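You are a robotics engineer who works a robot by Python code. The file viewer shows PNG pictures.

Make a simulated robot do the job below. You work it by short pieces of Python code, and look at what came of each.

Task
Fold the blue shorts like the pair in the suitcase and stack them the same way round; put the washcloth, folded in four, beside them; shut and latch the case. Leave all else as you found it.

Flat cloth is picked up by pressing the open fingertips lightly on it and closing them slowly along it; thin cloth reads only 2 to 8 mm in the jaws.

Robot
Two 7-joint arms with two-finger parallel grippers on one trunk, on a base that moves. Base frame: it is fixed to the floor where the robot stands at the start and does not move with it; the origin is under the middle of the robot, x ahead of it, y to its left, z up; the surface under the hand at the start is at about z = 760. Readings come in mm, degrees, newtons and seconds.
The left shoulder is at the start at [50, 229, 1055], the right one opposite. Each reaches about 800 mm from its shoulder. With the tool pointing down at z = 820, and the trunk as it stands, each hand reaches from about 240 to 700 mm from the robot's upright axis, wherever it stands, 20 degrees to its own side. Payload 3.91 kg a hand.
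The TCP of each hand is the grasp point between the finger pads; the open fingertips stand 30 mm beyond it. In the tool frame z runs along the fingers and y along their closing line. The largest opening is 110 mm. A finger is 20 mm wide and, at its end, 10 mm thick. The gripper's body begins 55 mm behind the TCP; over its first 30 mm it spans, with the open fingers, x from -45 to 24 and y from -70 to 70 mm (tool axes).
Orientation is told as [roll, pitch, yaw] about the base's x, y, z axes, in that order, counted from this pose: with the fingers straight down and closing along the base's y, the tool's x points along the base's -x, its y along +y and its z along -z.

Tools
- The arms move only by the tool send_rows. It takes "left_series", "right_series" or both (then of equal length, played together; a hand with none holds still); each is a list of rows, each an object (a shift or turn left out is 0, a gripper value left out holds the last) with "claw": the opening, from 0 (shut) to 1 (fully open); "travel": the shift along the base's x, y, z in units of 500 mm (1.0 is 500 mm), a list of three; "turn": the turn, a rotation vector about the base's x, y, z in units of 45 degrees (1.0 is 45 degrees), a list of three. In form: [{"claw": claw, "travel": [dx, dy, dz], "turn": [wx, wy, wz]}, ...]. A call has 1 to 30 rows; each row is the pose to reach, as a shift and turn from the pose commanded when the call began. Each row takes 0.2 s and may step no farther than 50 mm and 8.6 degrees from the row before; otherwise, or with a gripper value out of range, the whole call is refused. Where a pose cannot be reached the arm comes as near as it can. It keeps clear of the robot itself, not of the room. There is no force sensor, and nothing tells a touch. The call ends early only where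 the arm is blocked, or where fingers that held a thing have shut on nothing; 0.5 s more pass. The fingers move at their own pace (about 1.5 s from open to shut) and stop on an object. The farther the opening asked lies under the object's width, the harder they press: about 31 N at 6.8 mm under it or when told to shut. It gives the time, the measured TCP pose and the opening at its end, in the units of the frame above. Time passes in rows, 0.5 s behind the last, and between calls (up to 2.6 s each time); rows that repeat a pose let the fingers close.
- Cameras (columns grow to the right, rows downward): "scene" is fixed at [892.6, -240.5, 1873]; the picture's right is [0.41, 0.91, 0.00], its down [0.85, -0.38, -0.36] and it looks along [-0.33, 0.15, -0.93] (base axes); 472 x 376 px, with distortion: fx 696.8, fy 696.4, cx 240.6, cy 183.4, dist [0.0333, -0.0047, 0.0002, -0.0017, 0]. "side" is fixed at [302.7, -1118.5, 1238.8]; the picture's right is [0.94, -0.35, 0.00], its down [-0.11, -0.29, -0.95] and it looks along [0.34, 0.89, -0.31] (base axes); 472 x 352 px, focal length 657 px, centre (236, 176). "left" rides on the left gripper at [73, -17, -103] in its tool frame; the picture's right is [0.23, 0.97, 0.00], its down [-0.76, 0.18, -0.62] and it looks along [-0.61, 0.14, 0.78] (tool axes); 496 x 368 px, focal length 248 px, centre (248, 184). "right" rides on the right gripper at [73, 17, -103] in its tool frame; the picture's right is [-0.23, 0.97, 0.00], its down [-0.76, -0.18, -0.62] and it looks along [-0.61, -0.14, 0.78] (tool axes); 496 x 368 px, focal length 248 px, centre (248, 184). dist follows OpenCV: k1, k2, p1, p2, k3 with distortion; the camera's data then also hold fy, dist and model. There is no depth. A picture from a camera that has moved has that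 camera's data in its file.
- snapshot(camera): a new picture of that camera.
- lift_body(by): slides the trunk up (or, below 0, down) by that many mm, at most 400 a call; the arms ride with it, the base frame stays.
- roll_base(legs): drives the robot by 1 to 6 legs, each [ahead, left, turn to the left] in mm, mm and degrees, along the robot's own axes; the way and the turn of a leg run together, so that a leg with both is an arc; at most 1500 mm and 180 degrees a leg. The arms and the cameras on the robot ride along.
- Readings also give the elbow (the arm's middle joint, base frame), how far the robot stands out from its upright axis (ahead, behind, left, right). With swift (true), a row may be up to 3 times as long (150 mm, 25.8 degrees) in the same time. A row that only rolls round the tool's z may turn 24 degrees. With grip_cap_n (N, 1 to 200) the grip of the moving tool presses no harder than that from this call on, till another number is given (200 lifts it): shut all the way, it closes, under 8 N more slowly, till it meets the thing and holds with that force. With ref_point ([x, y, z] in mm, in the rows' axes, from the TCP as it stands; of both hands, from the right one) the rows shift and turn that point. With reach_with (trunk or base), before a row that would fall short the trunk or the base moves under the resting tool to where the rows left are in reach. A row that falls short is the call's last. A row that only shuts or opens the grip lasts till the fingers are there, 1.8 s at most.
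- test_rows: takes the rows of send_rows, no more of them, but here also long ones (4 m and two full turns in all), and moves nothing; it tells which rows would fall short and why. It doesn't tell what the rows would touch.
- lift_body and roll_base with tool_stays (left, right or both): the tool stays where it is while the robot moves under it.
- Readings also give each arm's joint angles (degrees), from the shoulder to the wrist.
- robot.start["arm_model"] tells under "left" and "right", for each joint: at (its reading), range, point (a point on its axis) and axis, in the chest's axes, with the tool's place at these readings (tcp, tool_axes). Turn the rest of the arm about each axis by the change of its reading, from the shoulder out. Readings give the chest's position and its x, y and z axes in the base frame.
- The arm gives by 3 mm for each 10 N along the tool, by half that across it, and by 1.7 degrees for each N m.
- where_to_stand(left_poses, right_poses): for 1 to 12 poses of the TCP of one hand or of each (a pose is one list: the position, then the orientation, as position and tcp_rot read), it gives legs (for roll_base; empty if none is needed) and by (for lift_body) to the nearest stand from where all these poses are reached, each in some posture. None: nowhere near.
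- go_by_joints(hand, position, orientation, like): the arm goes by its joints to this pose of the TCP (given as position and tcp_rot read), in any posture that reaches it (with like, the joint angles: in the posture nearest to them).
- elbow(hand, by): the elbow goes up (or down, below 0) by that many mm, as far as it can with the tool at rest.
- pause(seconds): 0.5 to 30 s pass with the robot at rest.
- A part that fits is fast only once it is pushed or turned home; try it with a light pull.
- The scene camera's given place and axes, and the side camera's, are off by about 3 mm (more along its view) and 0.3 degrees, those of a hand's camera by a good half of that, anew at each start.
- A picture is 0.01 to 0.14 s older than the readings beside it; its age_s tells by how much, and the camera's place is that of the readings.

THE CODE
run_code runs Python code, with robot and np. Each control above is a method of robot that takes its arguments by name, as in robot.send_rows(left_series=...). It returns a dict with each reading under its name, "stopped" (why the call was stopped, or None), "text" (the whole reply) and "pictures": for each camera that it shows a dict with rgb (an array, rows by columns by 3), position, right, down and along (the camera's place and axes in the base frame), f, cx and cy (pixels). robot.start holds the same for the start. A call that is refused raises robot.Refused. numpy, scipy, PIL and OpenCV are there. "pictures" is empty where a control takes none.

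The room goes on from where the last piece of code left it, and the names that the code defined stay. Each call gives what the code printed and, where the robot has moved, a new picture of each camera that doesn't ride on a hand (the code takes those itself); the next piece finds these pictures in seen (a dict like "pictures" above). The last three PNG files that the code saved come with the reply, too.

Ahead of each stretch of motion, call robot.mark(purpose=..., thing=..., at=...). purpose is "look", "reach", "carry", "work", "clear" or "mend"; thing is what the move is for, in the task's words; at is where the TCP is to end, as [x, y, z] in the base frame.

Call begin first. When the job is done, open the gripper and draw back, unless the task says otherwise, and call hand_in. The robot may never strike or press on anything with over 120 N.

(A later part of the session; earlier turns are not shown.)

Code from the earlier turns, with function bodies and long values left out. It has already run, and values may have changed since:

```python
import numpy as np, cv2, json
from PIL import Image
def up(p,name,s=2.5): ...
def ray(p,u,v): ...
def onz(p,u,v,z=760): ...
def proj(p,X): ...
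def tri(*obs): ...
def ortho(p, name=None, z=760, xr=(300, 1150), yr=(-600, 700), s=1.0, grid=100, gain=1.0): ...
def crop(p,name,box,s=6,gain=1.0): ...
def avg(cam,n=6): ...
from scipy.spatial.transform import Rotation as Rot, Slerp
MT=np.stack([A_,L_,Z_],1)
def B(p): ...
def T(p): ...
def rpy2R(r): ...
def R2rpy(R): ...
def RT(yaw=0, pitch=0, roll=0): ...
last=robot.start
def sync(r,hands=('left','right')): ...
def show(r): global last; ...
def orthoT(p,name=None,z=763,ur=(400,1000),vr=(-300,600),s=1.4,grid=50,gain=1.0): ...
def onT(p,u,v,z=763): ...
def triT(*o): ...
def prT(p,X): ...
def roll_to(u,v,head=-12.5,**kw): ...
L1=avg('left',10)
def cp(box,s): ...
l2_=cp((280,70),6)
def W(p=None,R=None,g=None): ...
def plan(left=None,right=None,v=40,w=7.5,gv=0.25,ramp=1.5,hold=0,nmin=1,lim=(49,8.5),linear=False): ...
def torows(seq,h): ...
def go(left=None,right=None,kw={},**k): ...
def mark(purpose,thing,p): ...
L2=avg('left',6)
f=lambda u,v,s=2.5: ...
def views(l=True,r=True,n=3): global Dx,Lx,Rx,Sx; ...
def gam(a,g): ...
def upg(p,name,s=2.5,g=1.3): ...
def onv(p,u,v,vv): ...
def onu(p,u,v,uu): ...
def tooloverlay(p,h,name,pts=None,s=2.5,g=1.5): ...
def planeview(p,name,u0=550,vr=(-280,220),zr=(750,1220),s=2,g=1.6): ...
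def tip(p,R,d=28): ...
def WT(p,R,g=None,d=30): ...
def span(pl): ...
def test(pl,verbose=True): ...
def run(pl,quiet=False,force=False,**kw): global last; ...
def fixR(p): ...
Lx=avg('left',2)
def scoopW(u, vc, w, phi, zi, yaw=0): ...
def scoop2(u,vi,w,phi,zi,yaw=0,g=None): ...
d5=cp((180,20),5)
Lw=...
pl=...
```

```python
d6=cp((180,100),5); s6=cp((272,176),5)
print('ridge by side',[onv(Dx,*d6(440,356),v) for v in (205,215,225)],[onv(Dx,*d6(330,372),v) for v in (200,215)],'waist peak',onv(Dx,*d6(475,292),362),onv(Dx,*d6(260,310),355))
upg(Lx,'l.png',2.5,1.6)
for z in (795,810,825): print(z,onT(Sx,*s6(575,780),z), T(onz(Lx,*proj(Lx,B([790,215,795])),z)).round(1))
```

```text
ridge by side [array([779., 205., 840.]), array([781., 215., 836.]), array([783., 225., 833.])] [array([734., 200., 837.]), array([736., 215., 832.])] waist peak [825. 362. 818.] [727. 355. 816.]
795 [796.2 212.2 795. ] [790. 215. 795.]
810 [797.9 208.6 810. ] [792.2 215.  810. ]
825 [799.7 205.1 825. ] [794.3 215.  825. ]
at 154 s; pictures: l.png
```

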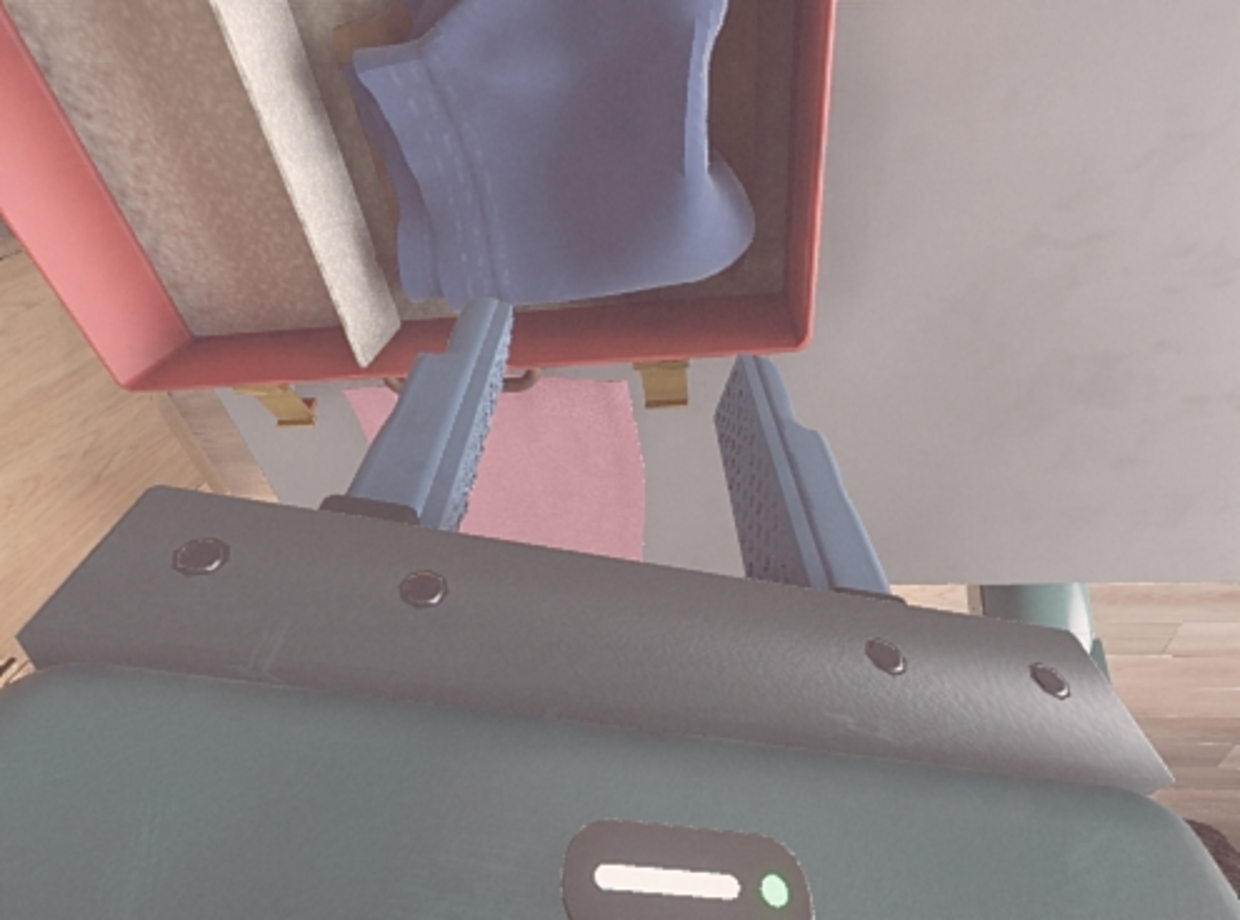

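```python
mark('work','blue shorts',[795,200,821])
pl=plan(left=[WT([785,238,900],RT(120,0,0),0.3),WT([795,238,835],RT(92,0,0),0.25),WT([795,234,816],RT(90)),WT([795,212,811],RT(90)),WT([795,201,800],RT(90)),WT([795,200,789],RT(90))],v=[30,25,12,10,8,6],ramp=1)
r=run(pl)
mark('clear','blue shorts',[700,290,960])
r=go(left=[WT([795,201,830],RT(88)),WT([755,235,890],RT(60)),WT([690,290,935],RT(20),0.4)],v=[18,35,40])
views(n=4); orthoT(Lx,'o1.png',z=795,ur=(600,980),vr=(130,570),s=2.5,gain=1.6); crop(Dx,'d.png',(180,100,400,230),5,1.4); crop(Sx,'s.png',(272,176,472,376),5,1.7)
```

```text
t=158.2 stop=None base=[203.0, -47.0, -12.4] (T [208.  -2.]) chestz=1126
 left T=[795.  200.1 820.8] err=[0.  0.1 1.8] rpyT=[ 0.   0.1 90.2] w=27.0 q=[86, 25, -106, 59, -84, 72, -57] elbT=[ 544.  341. 1099.]
 right T=[ 469.6 -425.   960.8] err=[-0.1 -0.1  0. ] rpyT=[  0.   -0.2 -60.2] w=56.2 q=[123, 108, -111, 132, -91, 104, -94] elbT=[ 199. -531. 1077.]
t=161.2 stop=None base=[203.0, -47.0, -12.4] (T [208.  -2.]) chestz=1126
 left T=[690.4 290.1 965.4] err=[0.4 0.1 0.4] rpyT=[-0.2  0.1 20.2] w=44.5 q=[103, 54, -102, 96, -83, 88, -120] elbT=[ 447.  468. 1165.]
 right T=[ 469.7 -424.9  960.8] err=[0. 0. 0.] rpyT=[  0.   -0.2 -60.2] w=56.2 q=[123, 108, -111, 132, -91, 104, -94] elbT=[ 199. -532. 1076.]
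at 161 s; pictures: scene, side, o1.png, d.png, s.png
```

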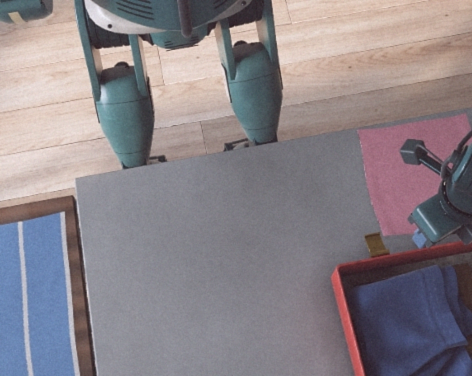

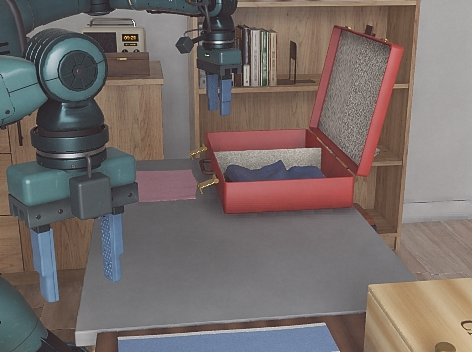

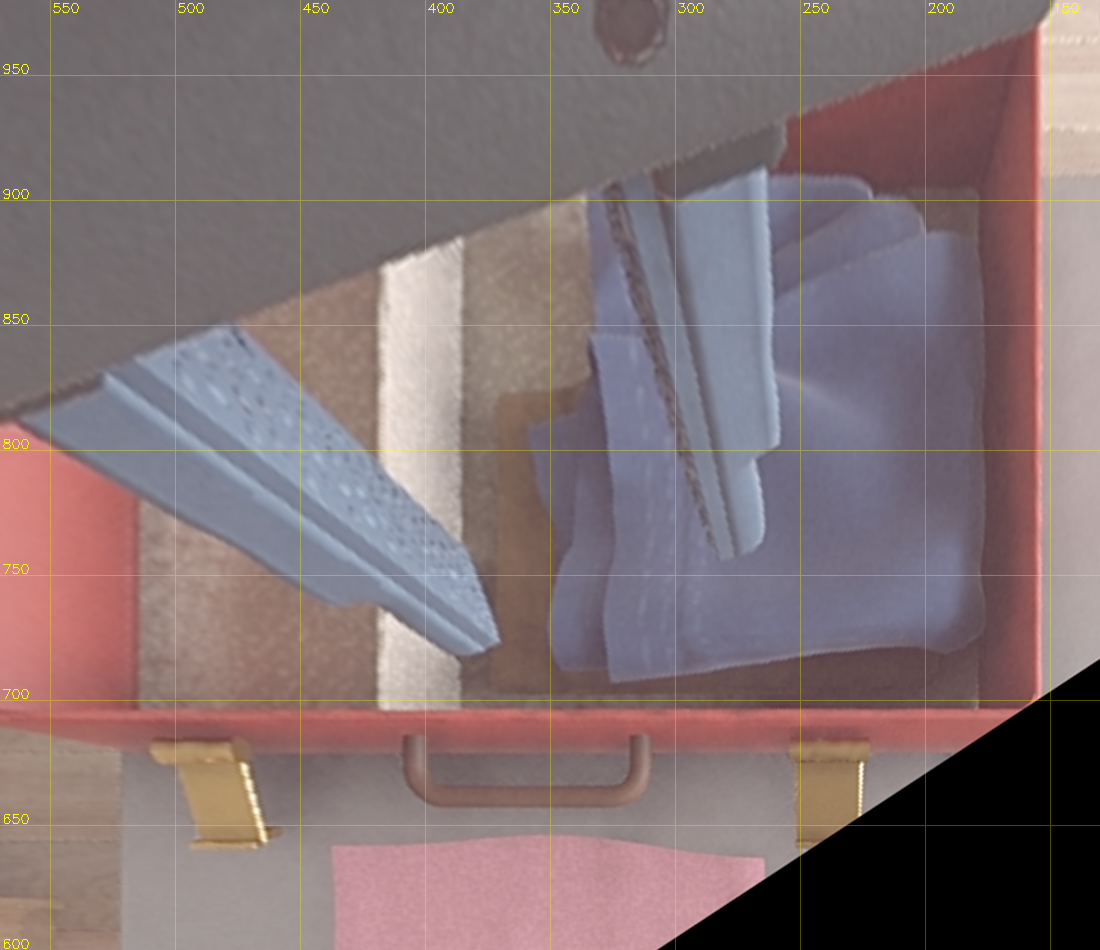

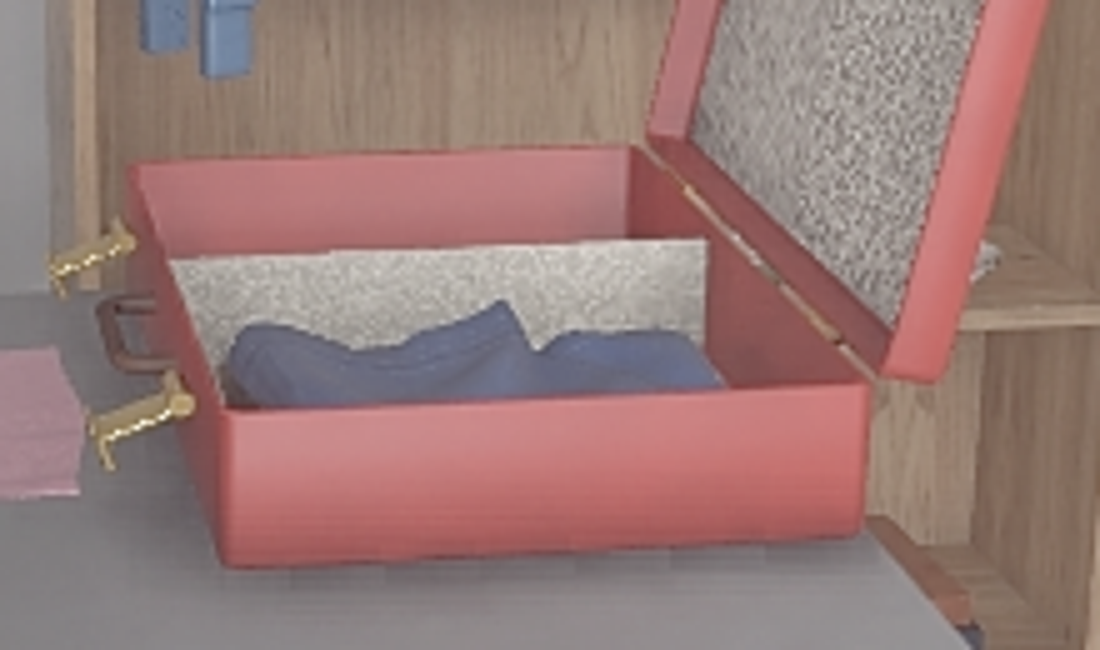

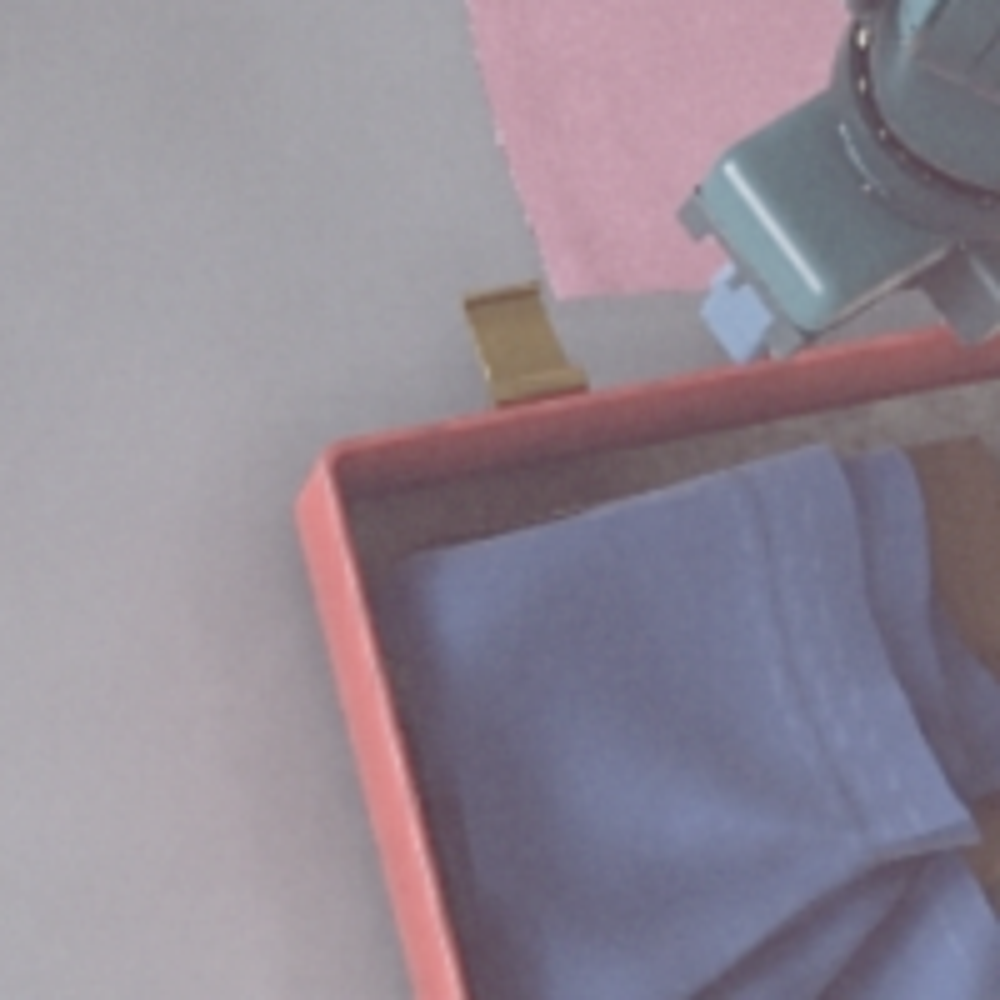

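```python
mark('mend','blue shorts',[778,325,822])
pl=plan(left=[WT([745,298,880],RT(62),0.45),WT([778,302,825],RT(90)),WT([778,302,791],RT(90)),WT([778,314,790.5],RT(90)),WT([778,326,790.5],RT(90))],v=[35,30,12,7,7],ramp=1)
r=run(pl)
mark('clear','blue shorts',[690,300,940])
r=go(left=[WT([778,327,835],RT(90)),WT([745,315,890],RT(97)),WT([690,300,910],RT(105),0.36)],v=[18,35,35])
views(n=4); orthoT(Lx,'o1.png',z=795,ur=(600,980),vr=(130,570),s=2.5,gain=1.6); crop(Dx,'d.png',(180,100,400,230),5,1.4); crop(Sx,'s.png',(272,176,472,376),5,1.7)
```

```text
t=164.9 stop=None base=[203.0, -47.0, -12.4] (T [208.  -2.]) chestz=1126
 left T=[778.1 326.3 821.1] err=[0.1 0.3 0.6] rpyT=[ 0.   0.3 90.1] w=47.5 q=[86, 40, -106, 62, -84, 72, -69] elbT=[ 505.  412. 1102.]
 right T=[ 469.6 -424.9  960.8] err=[-0.1 -0.   0. ] rpyT=[  0.   -0.2 -60.2] w=56.2 q=[123, 108, -111, 132, -91, 104, -94] elbT=[ 199. -532. 1076.]
t=167.0 stop=None base=[203.0, -47.0, -12.4] (T [208.  -2.]) chestz=1126
 left T=[689.3 300.2 940.5] err=[-0.7  0.2  0.5] rpyT=[-1.000e-01 -1.000e-01  1.052e+02] w=39.1 q=[103, 55, -106, 96, -84, 84, -36] elbT=[ 444.  471. 1162.]
 right T=[ 469.7 -424.9  960.8] err=[0. 0. 0.] rpyT=[  0.   -0.2 -60.2] w=56.2 q=[122, 108, -110, 132, -90, 104, -94] elbT=[ 199. -532. 1077.]
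at 167 s; pictures: scene, side, o1.png, d.png, s.png
```

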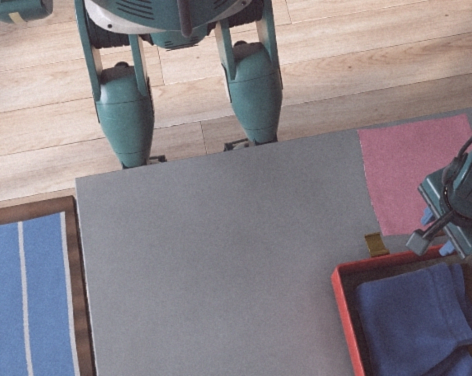

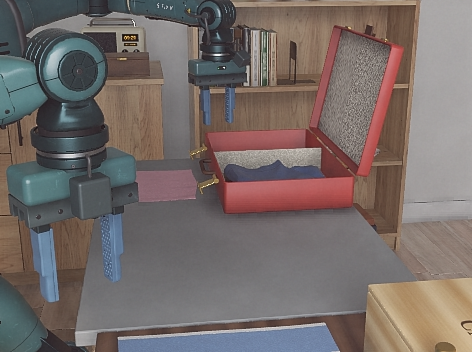

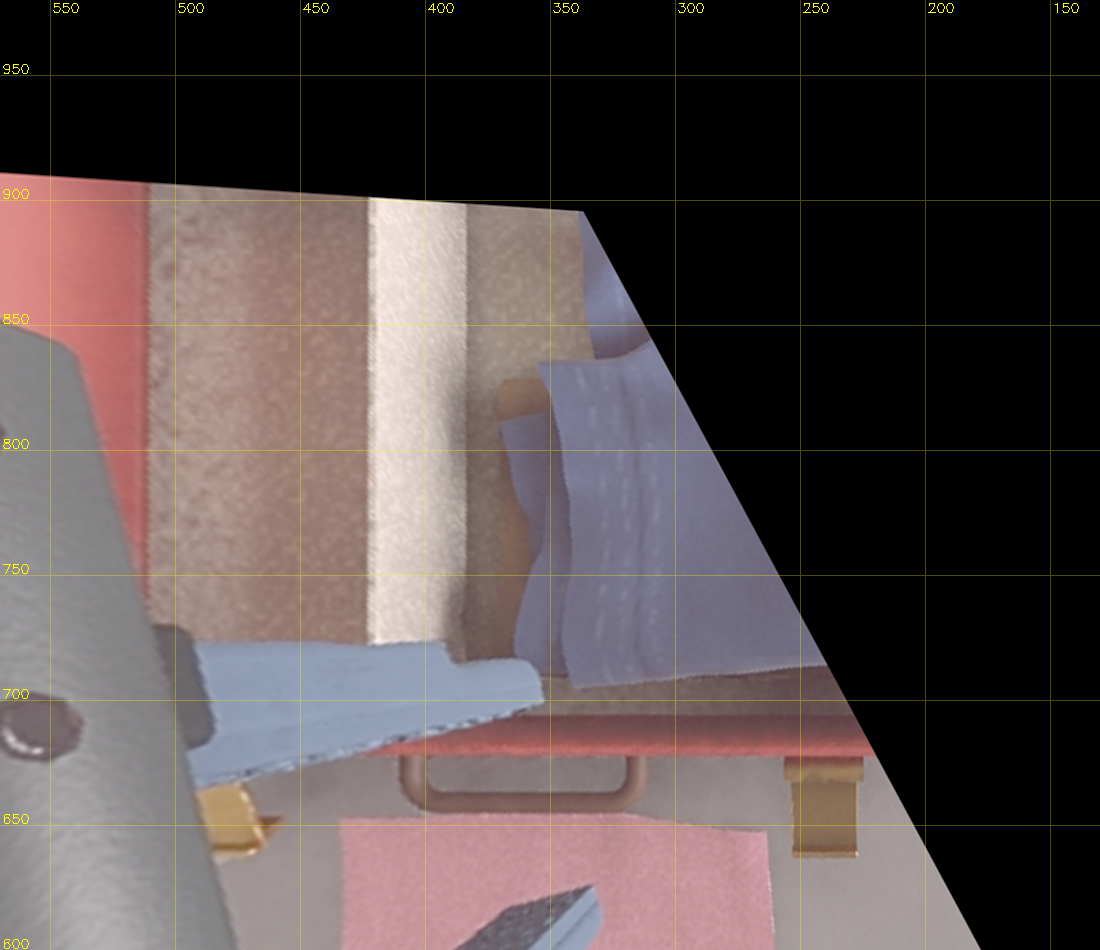

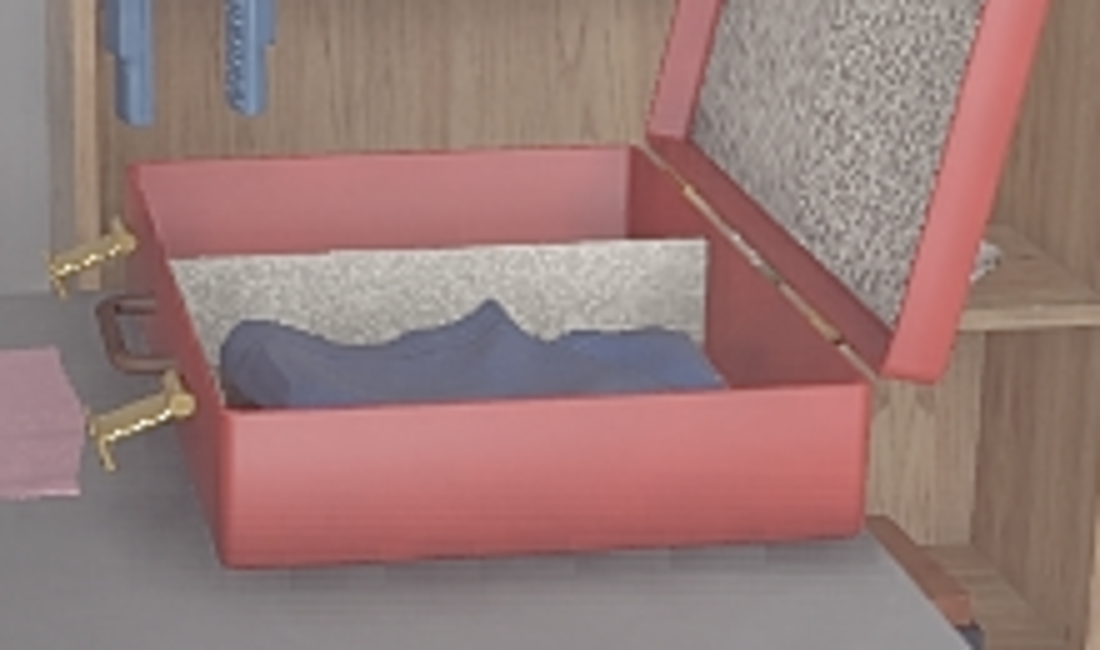

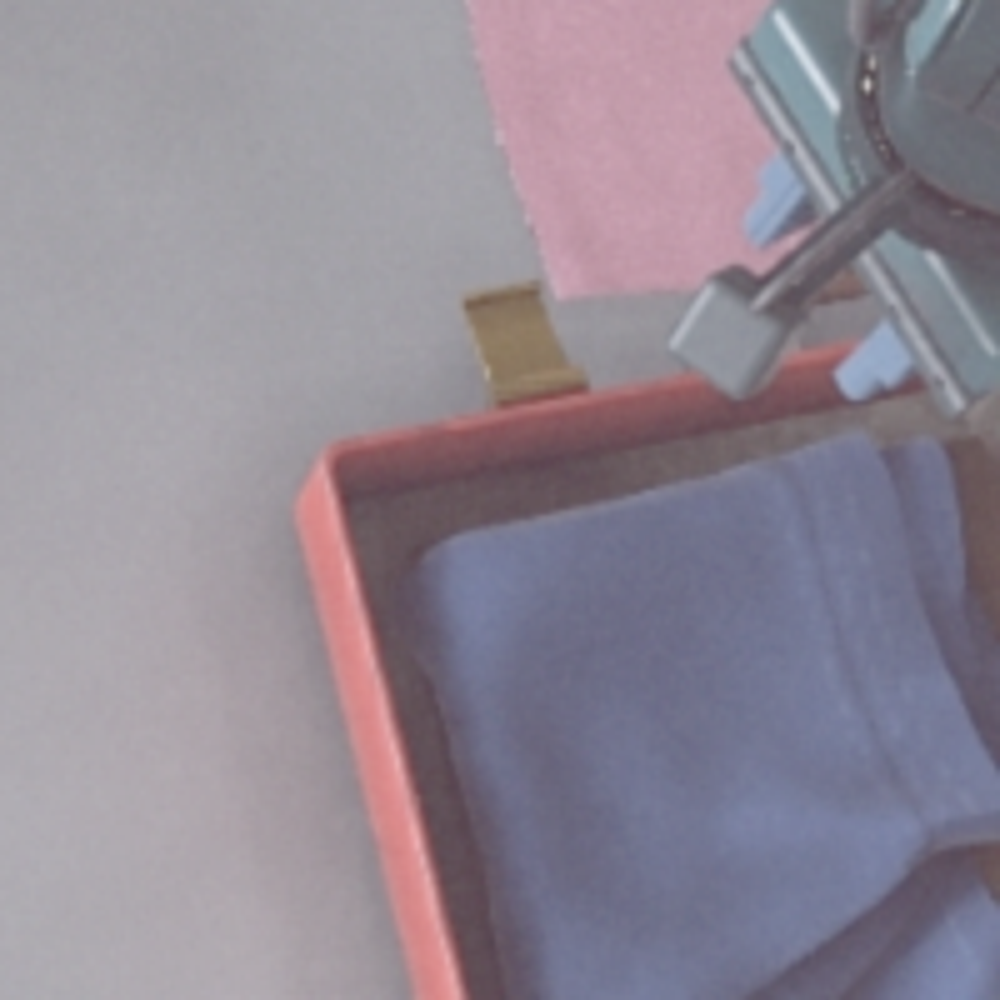

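```python
Lw0=Lx
mark('reach','washcloth',[688,540,940])
r=roll_to(205,240)
views(n=3); orthoT(Sx,'o2.png',z=757,ur=(400,720),vr=(200,540),s=3,gain=1.4,grid=20); orthoT(Lw0,'o1.png',z=757,ur=(400,720),vr=(200,540),s=3,gain=1.4,grid=20); upg(Dx,'d.png')
```

```text
t=169.7 stop=None base=[249.9, 191.6, -11.8] (T [203. 241.]) chestz=1125
 left T=[685.7 541.1 940.5] err=[0. 0. 0.] rpyT=[ 0.00e+00 -1.00e-01  1.05e+02] w=39.1 q=[103, 55, -106, 96, -83, 84, -36] elbT=[ 441.  712. 1162.]
 right T=[ 464.5 -183.5  960.7] err=[0. 0. 0.] rpyT=[  0.   -0.2 -60.2] w=56.2 q=[122, 108, -110, 132, -90, 104, -94] elbT=[ 193. -290. 1077.]
at 170 s; pictures: scene, side, o2.png, o1.png, d.png
```

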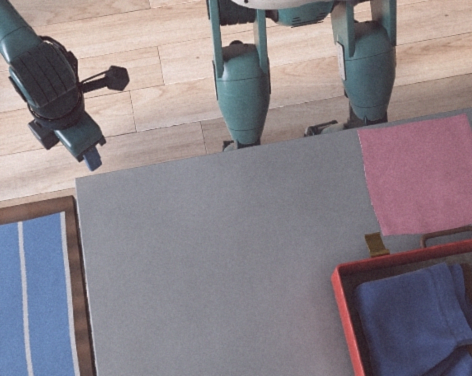

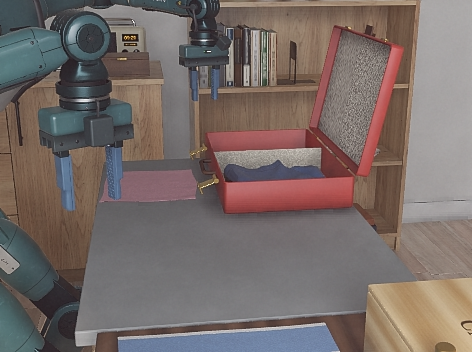

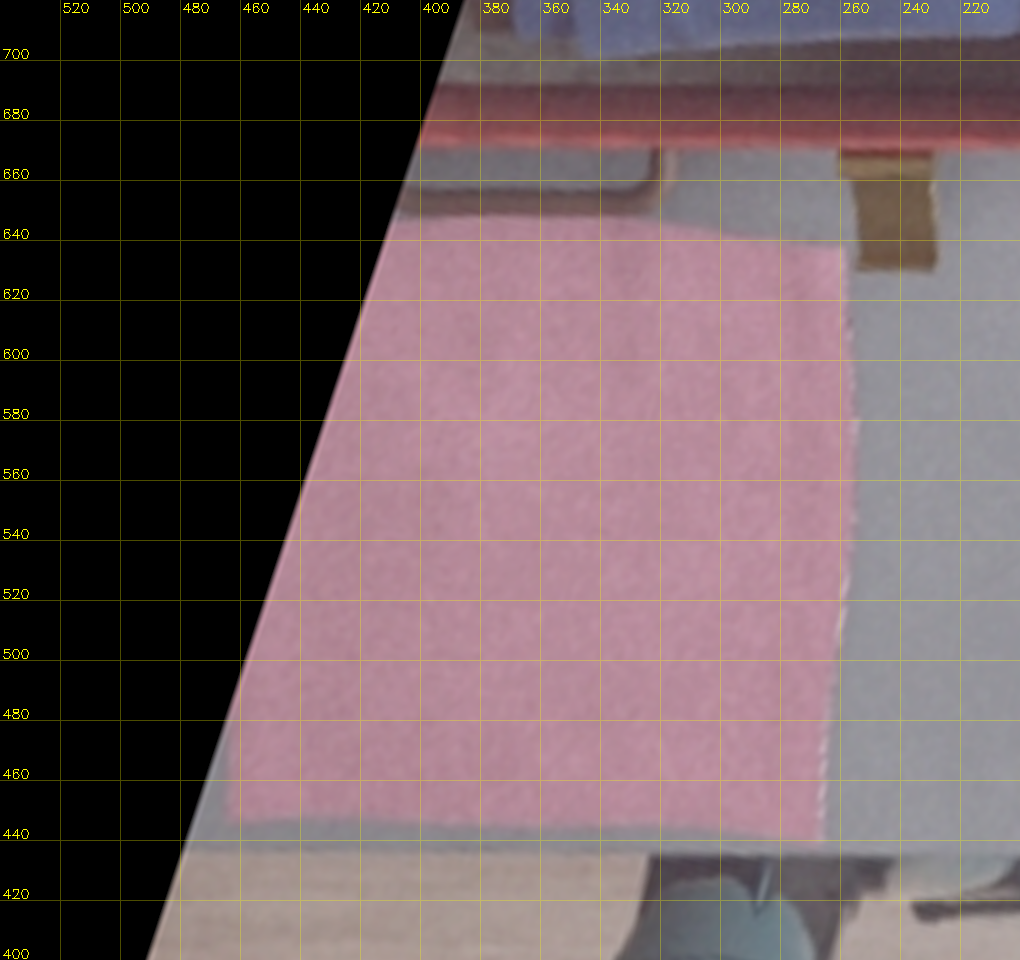

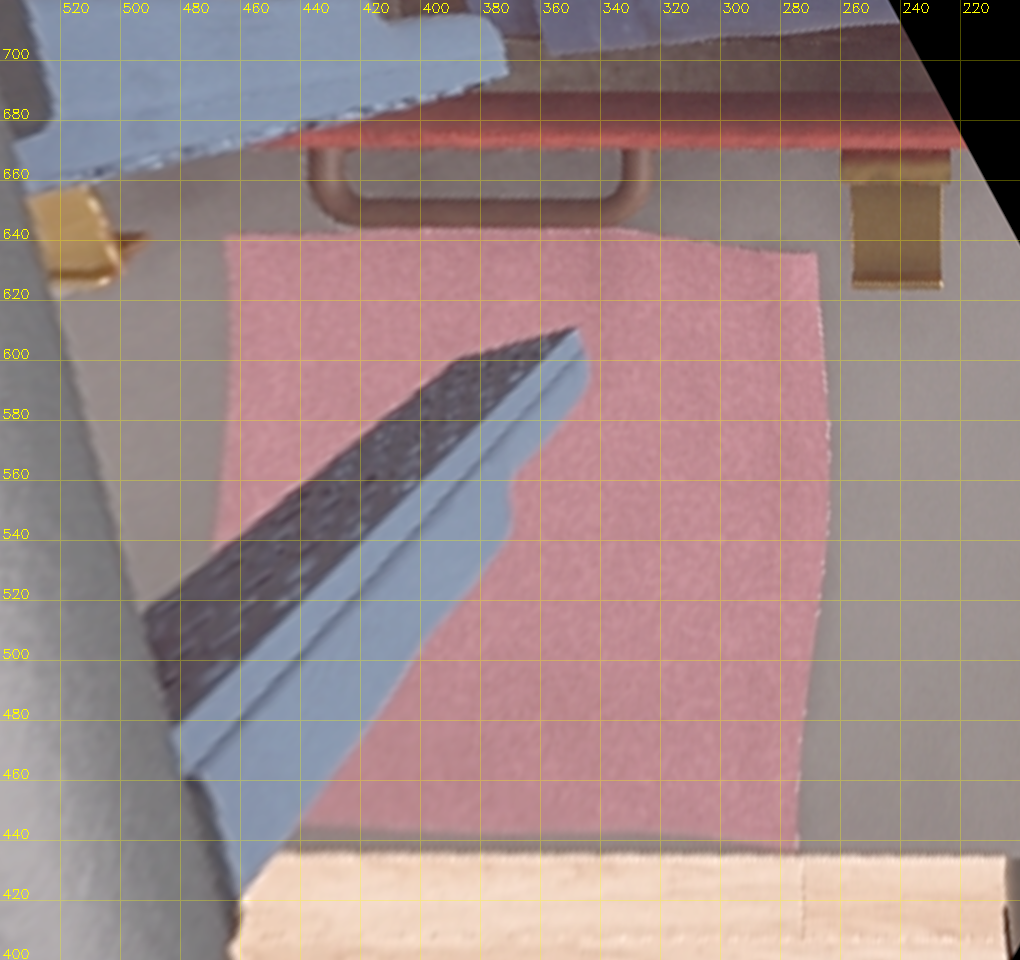

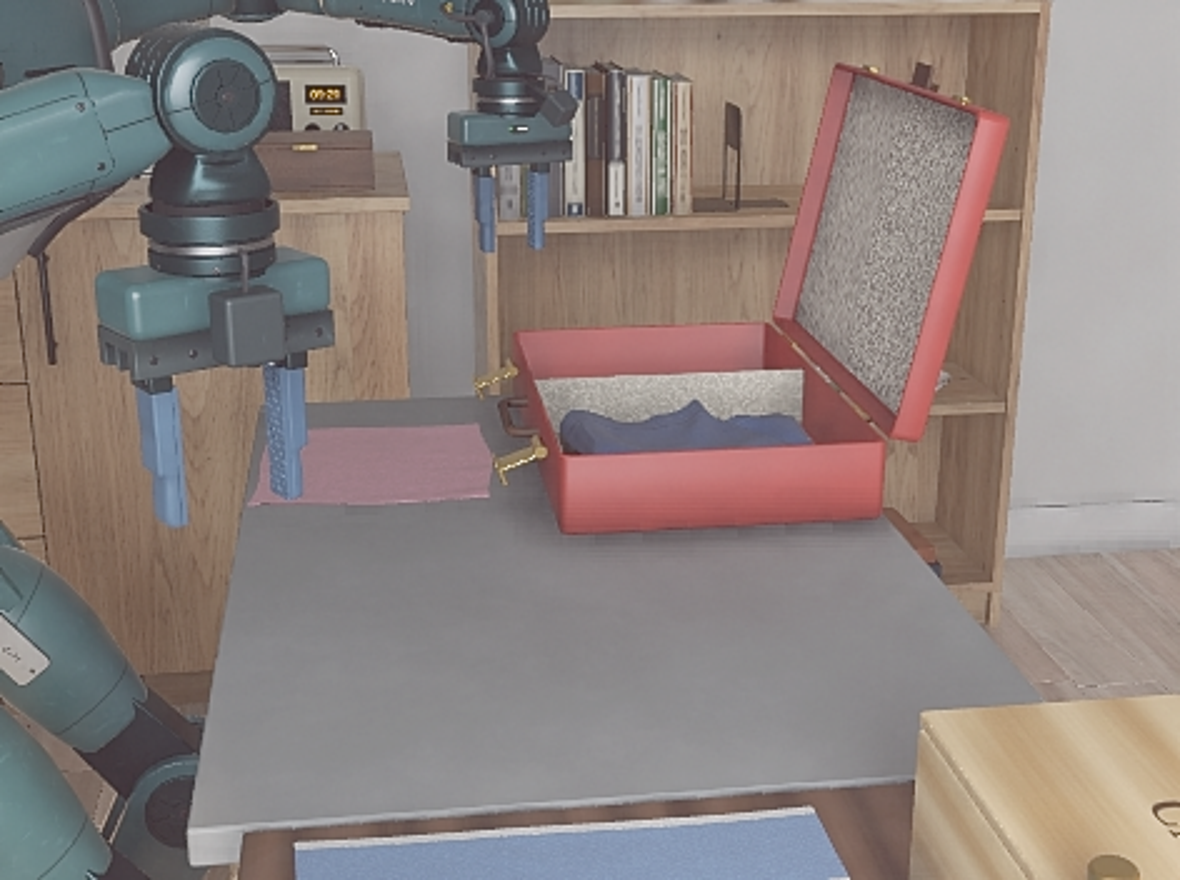

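```python
RL=RT(95,7,2); RR=RT(-78,16,-2)
pl=plan(left=[WT([660,490,885],RT(100,5,0)),WT([636,441,835],RL,0.33)],right=[WT([560,70,895],RT(-70,8,0)),WT([630,288,835],RR,0.33)],v=42)
if test(pl):
    mark('reach','washcloth',[630,280,864])
    r=run(pl)
    views(n=3); orthoT(fixR(Rx),'o2.png',z=758,ur=(560,700),vr=(200,340),s=5,gain=1.3,grid=20); orthoT(Lx,'o1.png',z=758,ur=(560,700),vr=(400,540),s=5,gain=1.4,grid=20); upg(Dx,'d.png')
```

```text
rows 14 every row is in reach
t=173.0 stop=None base=[250.0, 191.9, -11.8] (T [203. 241.]) chestz=1125
 left T=[637.3 445.5 864.1] err=[ 0.6  0.8 -0.7] rpyT=[ 2.   7.  94.8] w=36.1 q=[94, 50, -108, 107, -87, 70, -31] elbT=[ 463.  698. 1132.]
 right T=[632.6 280.8 864.2] err=[-0.1  0.6  0.4] rpyT=[ -2.1  16.  -77.9] w=37.2 q=[94, 13, -110, 90, -75, 58, -31] elbT=[ 561.  -40. 1142.]
at 173 s; pictures: scene, side, o2.png, o1.png, d.png
```

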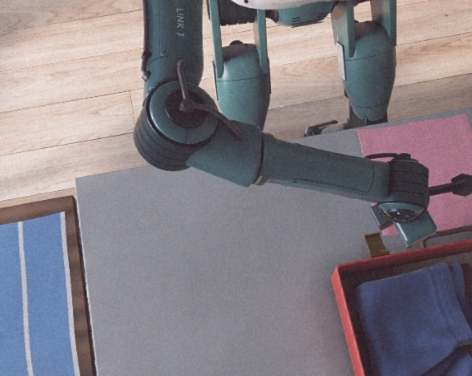

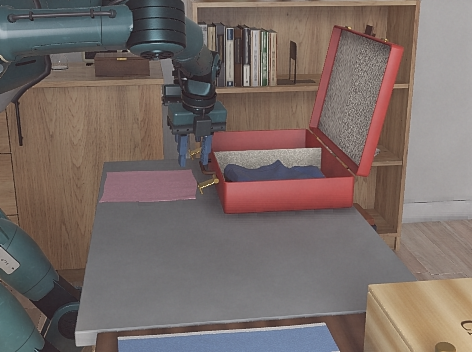

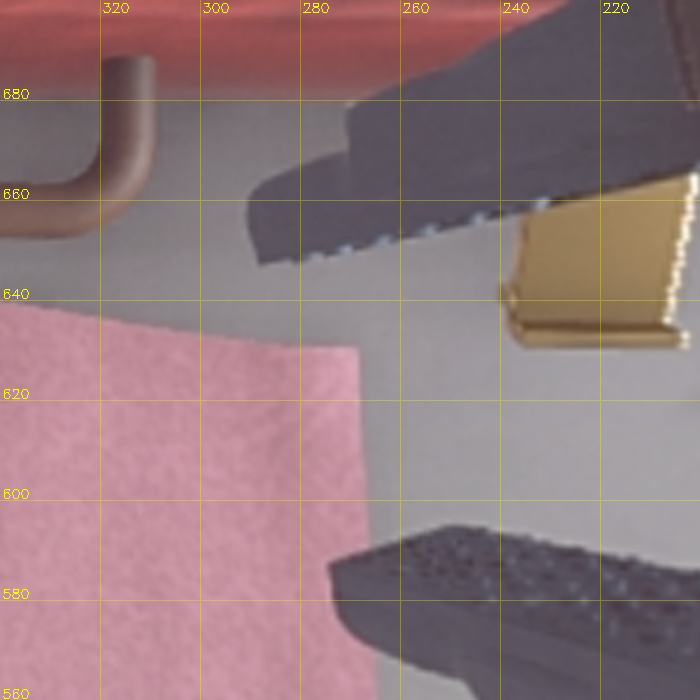

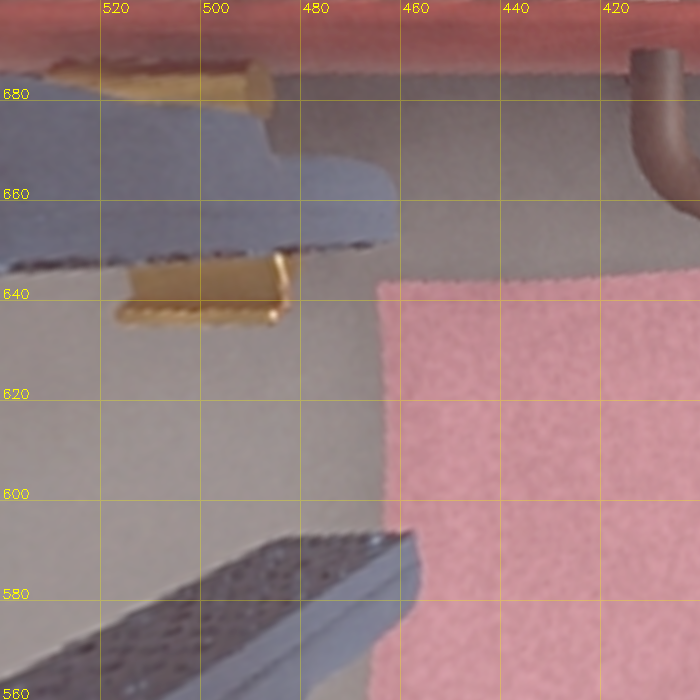

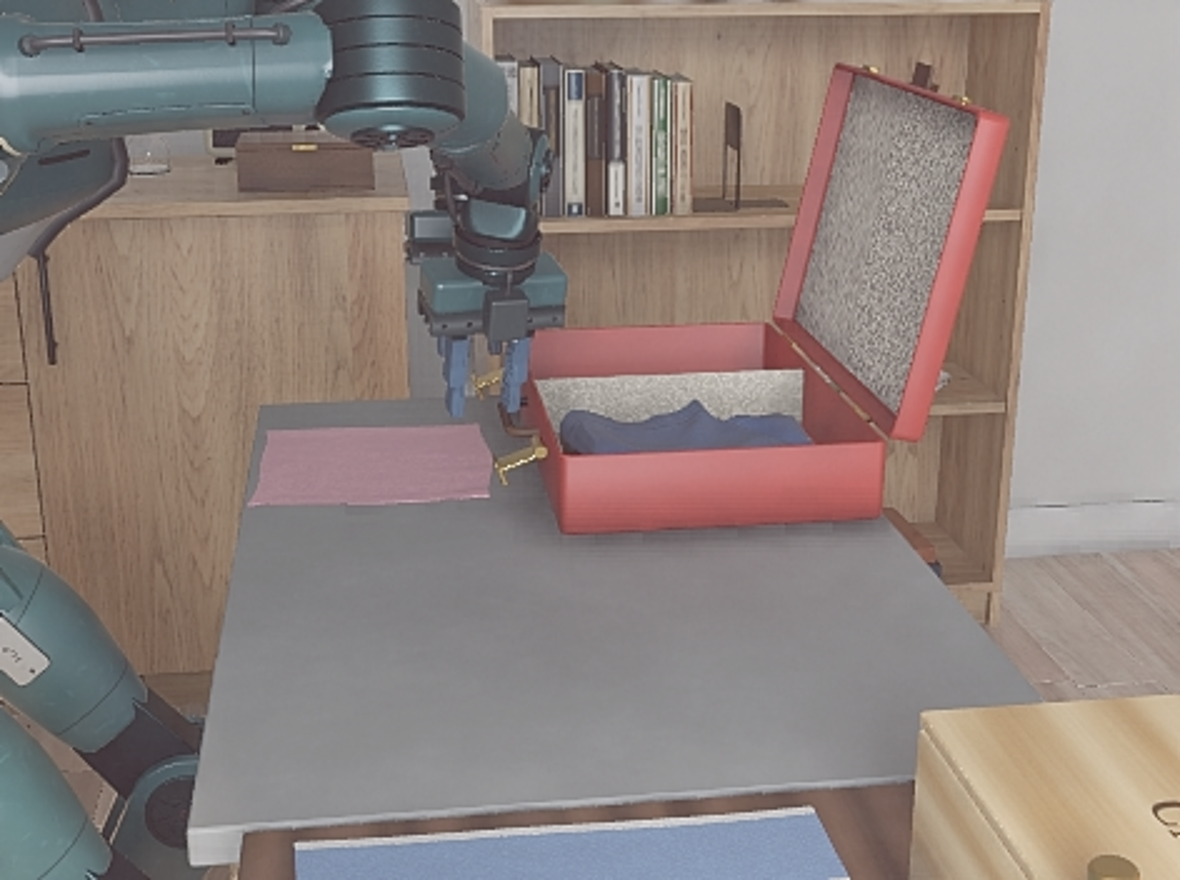

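```python
views(n=3)
tooloverlay(Lx,'left','a.png',pts=[(644,465,760),(636,268,760),(436,274,760),(446,472,760),(641,441,760)],s=2)
tooloverlay(fixR(Rx),'right','b.png',pts=[(644,465,760),(630,268,760),(436,274,760),(446,472,760),(629,290,760)],s=2)
a=cv2.resize(Sx['rgb'],None,fx=2,fy=2,interpolation=cv2.INTER_CUBIC); b=cv2.resize(Dx['rgb'],None,fx=2,fy=2,interpolation=cv2.INTER_CUBIC)
Image.fromarray(np.vstack([a,b]).astype(np.uint8)).save('c.png')
show(last)
```

```text
t=173.0 stop=None base=[250.0, 191.9, -11.8] (T [203. 241.]) chestz=1125
 left T=[637.3 445.5 864.1] err=[ 0.6  0.8 -0.7] rpyT=[ 2.   7.  94.8] w=36.1 q=[94, 50, -108, 107, -87, 70, -31] elbT=[ 463.  698. 1132.]
 right T=[632.6 280.8 864.2] err=[-0.1  0.6  0.4] rpyT=[ -2.1  16.  -77.9] w=37.2 q=[94, 13, -110, 90, -75, 58, -31] elbT=[ 561.  -40. 1142.]
at 173 s; pictures: a.png, b.png, c.png
```

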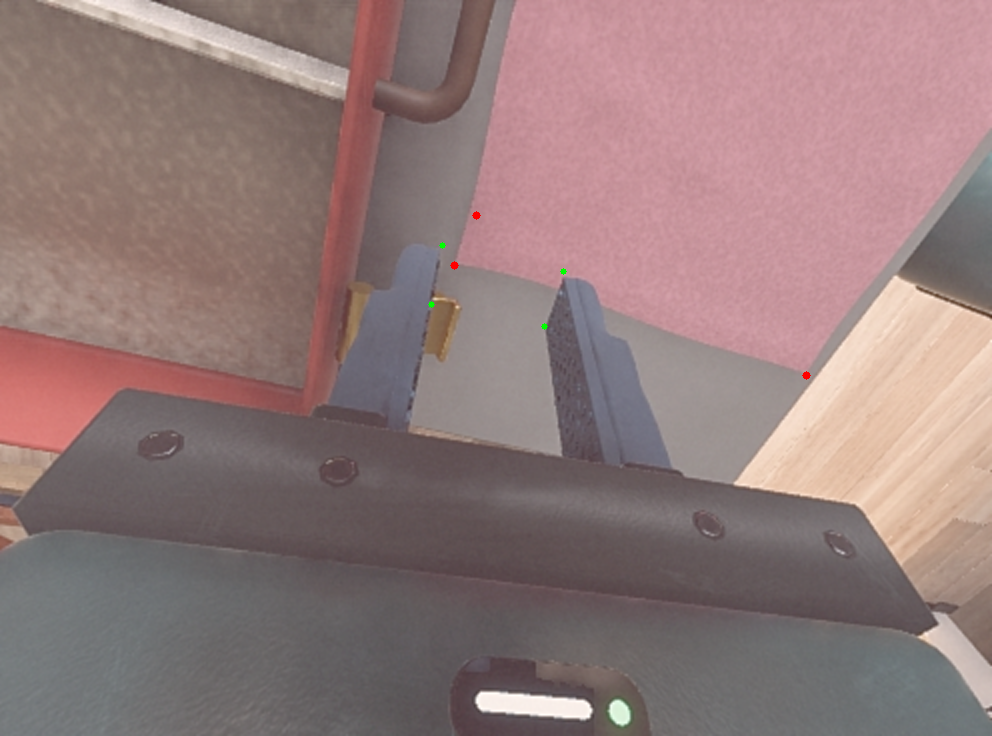

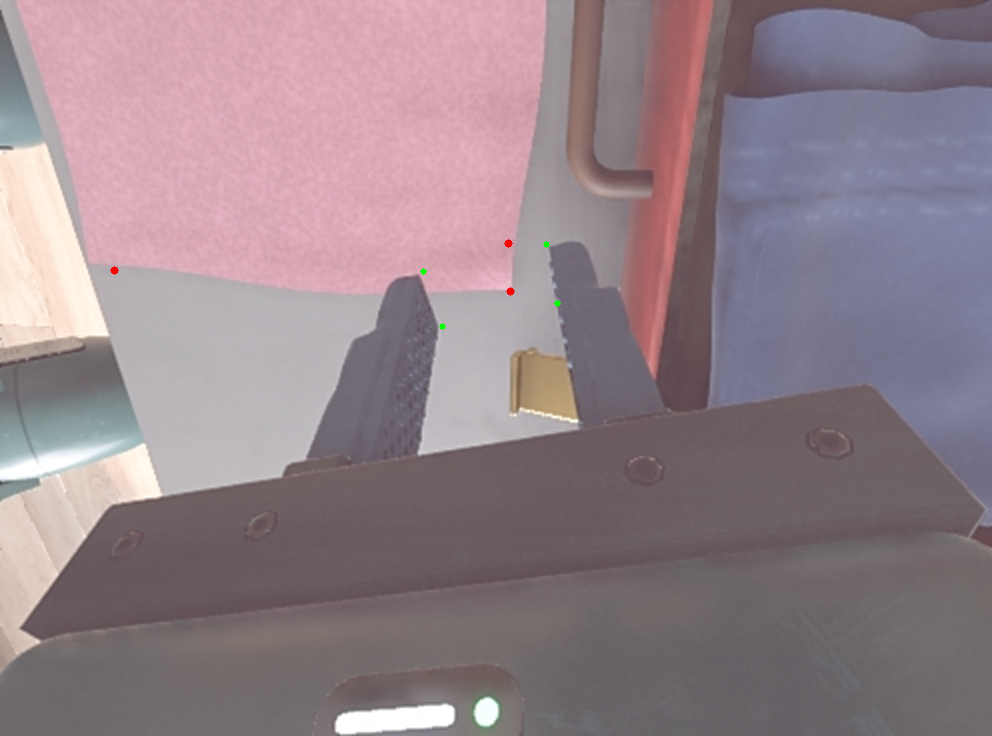

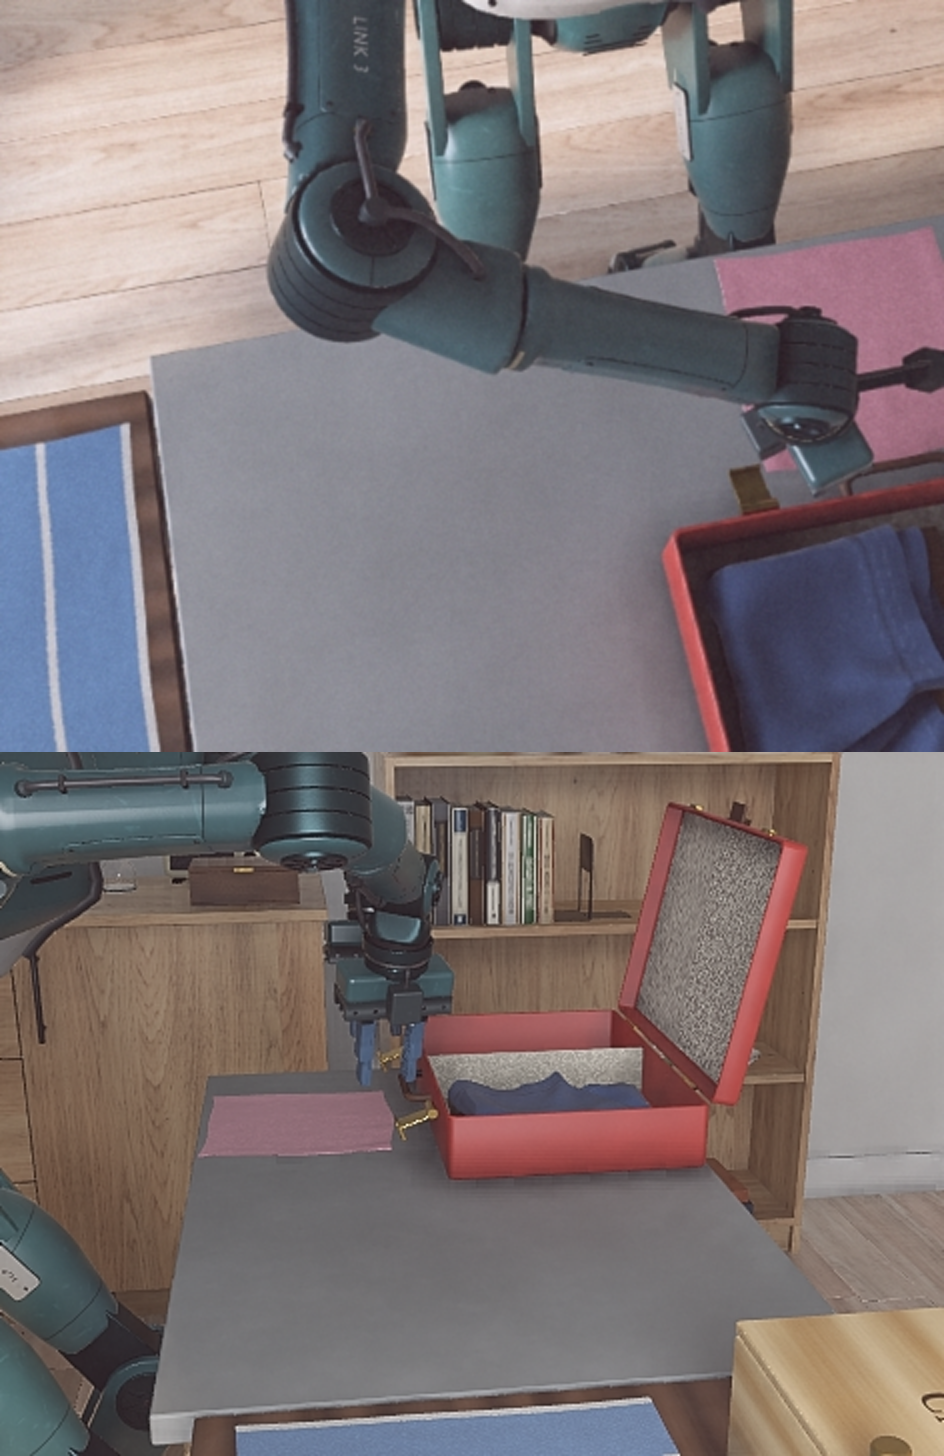

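```python
orthoT(Lx,'a.png',z=760,ur=(400,720),vr=(220,540),s=2.6,grid=20)
orthoT(fixR(Rx),'b.png',z=760,ur=(400,720),vr=(220,540),s=2.6,grid=20)
def Rv(a): return MT@Rot.from_euler('y',a,degrees=True).as_matrix()@MT.T
def Ru(a): return MT@Rot.from_euler('x',a,degrees=True).as_matrix()@MT.T
def Rz(a): return MT@Rot.from_euler('z',a,degrees=True).as_matrix()@MT.T
for tl in (15,25,35,45):
    pl=plan(left=[WT((560,443,850),Rv(-tl/2)@RL),WT((470,447,766),Rv(-tl)@RL)],right=[WT((548,292,850),Rv(-tl/2)@RR),WT((456,296,766),Rv(-tl)@RR)])
    print(tl); test(pl)
```

```text
15
rows 7 left hand would fall short: row 6, 7 (row 6: joint 4 at its end (1 is at the shoulder); short by 31.0 mm and 2.0 degrees; the last pose is in reach with the trunk moved by 50.0 mm; with reach_with the robot looks for a place from which the rows are in reach)
25
rows 7 left hand would fall short: row 5, 6, 7 (row 5: joint 4 at its end (1 is at the shoulder); short by 31.0 mm and 3.0 degrees; the last pose is in reach with the trunk moved by 50.0 mm; with reach_with the robot looks for a place from which the rows are in reach)
35
rows 7 left hand would fall short: row 4, 5, 6, 7 (row 4: joint 4 at its end (1 is at the shoulder); short by 11.0 mm and 2.0 degrees; the last pose is in reach with the trunk moved by 50.0 mm; with reach_with the robot looks for a place from which the rows are in reach)
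right hand would fall short: row 7 (row 7: the arm would meet the robot's body; short by 16.0 mm and 2.0 degrees; the last pose is in reach with the trunk moved by 50.0 mm; with reach_with the robot looks for a place from which the rows are in reach)
45
rows 8 left hand would fall short: row 5, 6, 7, 8 (row 5: joint 4 at its end (1 is at the shoulder); short by 28.0 mm and 6.0 degrees; the last pose is in reach with the trunk moved by 50.0 mm; with reach_with the robot looks for a place from which the rows are in reach)
right hand would fall short: row 7, 8 (row 7: the arm would meet the robot's body; short by 29.0 mm and 4.0 degrees; no clear posture reaches the last pose from here; it does with the base -71.0 mm ahead and 71.0 to the left; it does with the tool turned by [7.0, 11.0, 8.0] degrees about the base axes; with reach_with the robot looks for a place from which the rows are in reach)
at 173 s; pictures: scene, side, a.png, b.png
```

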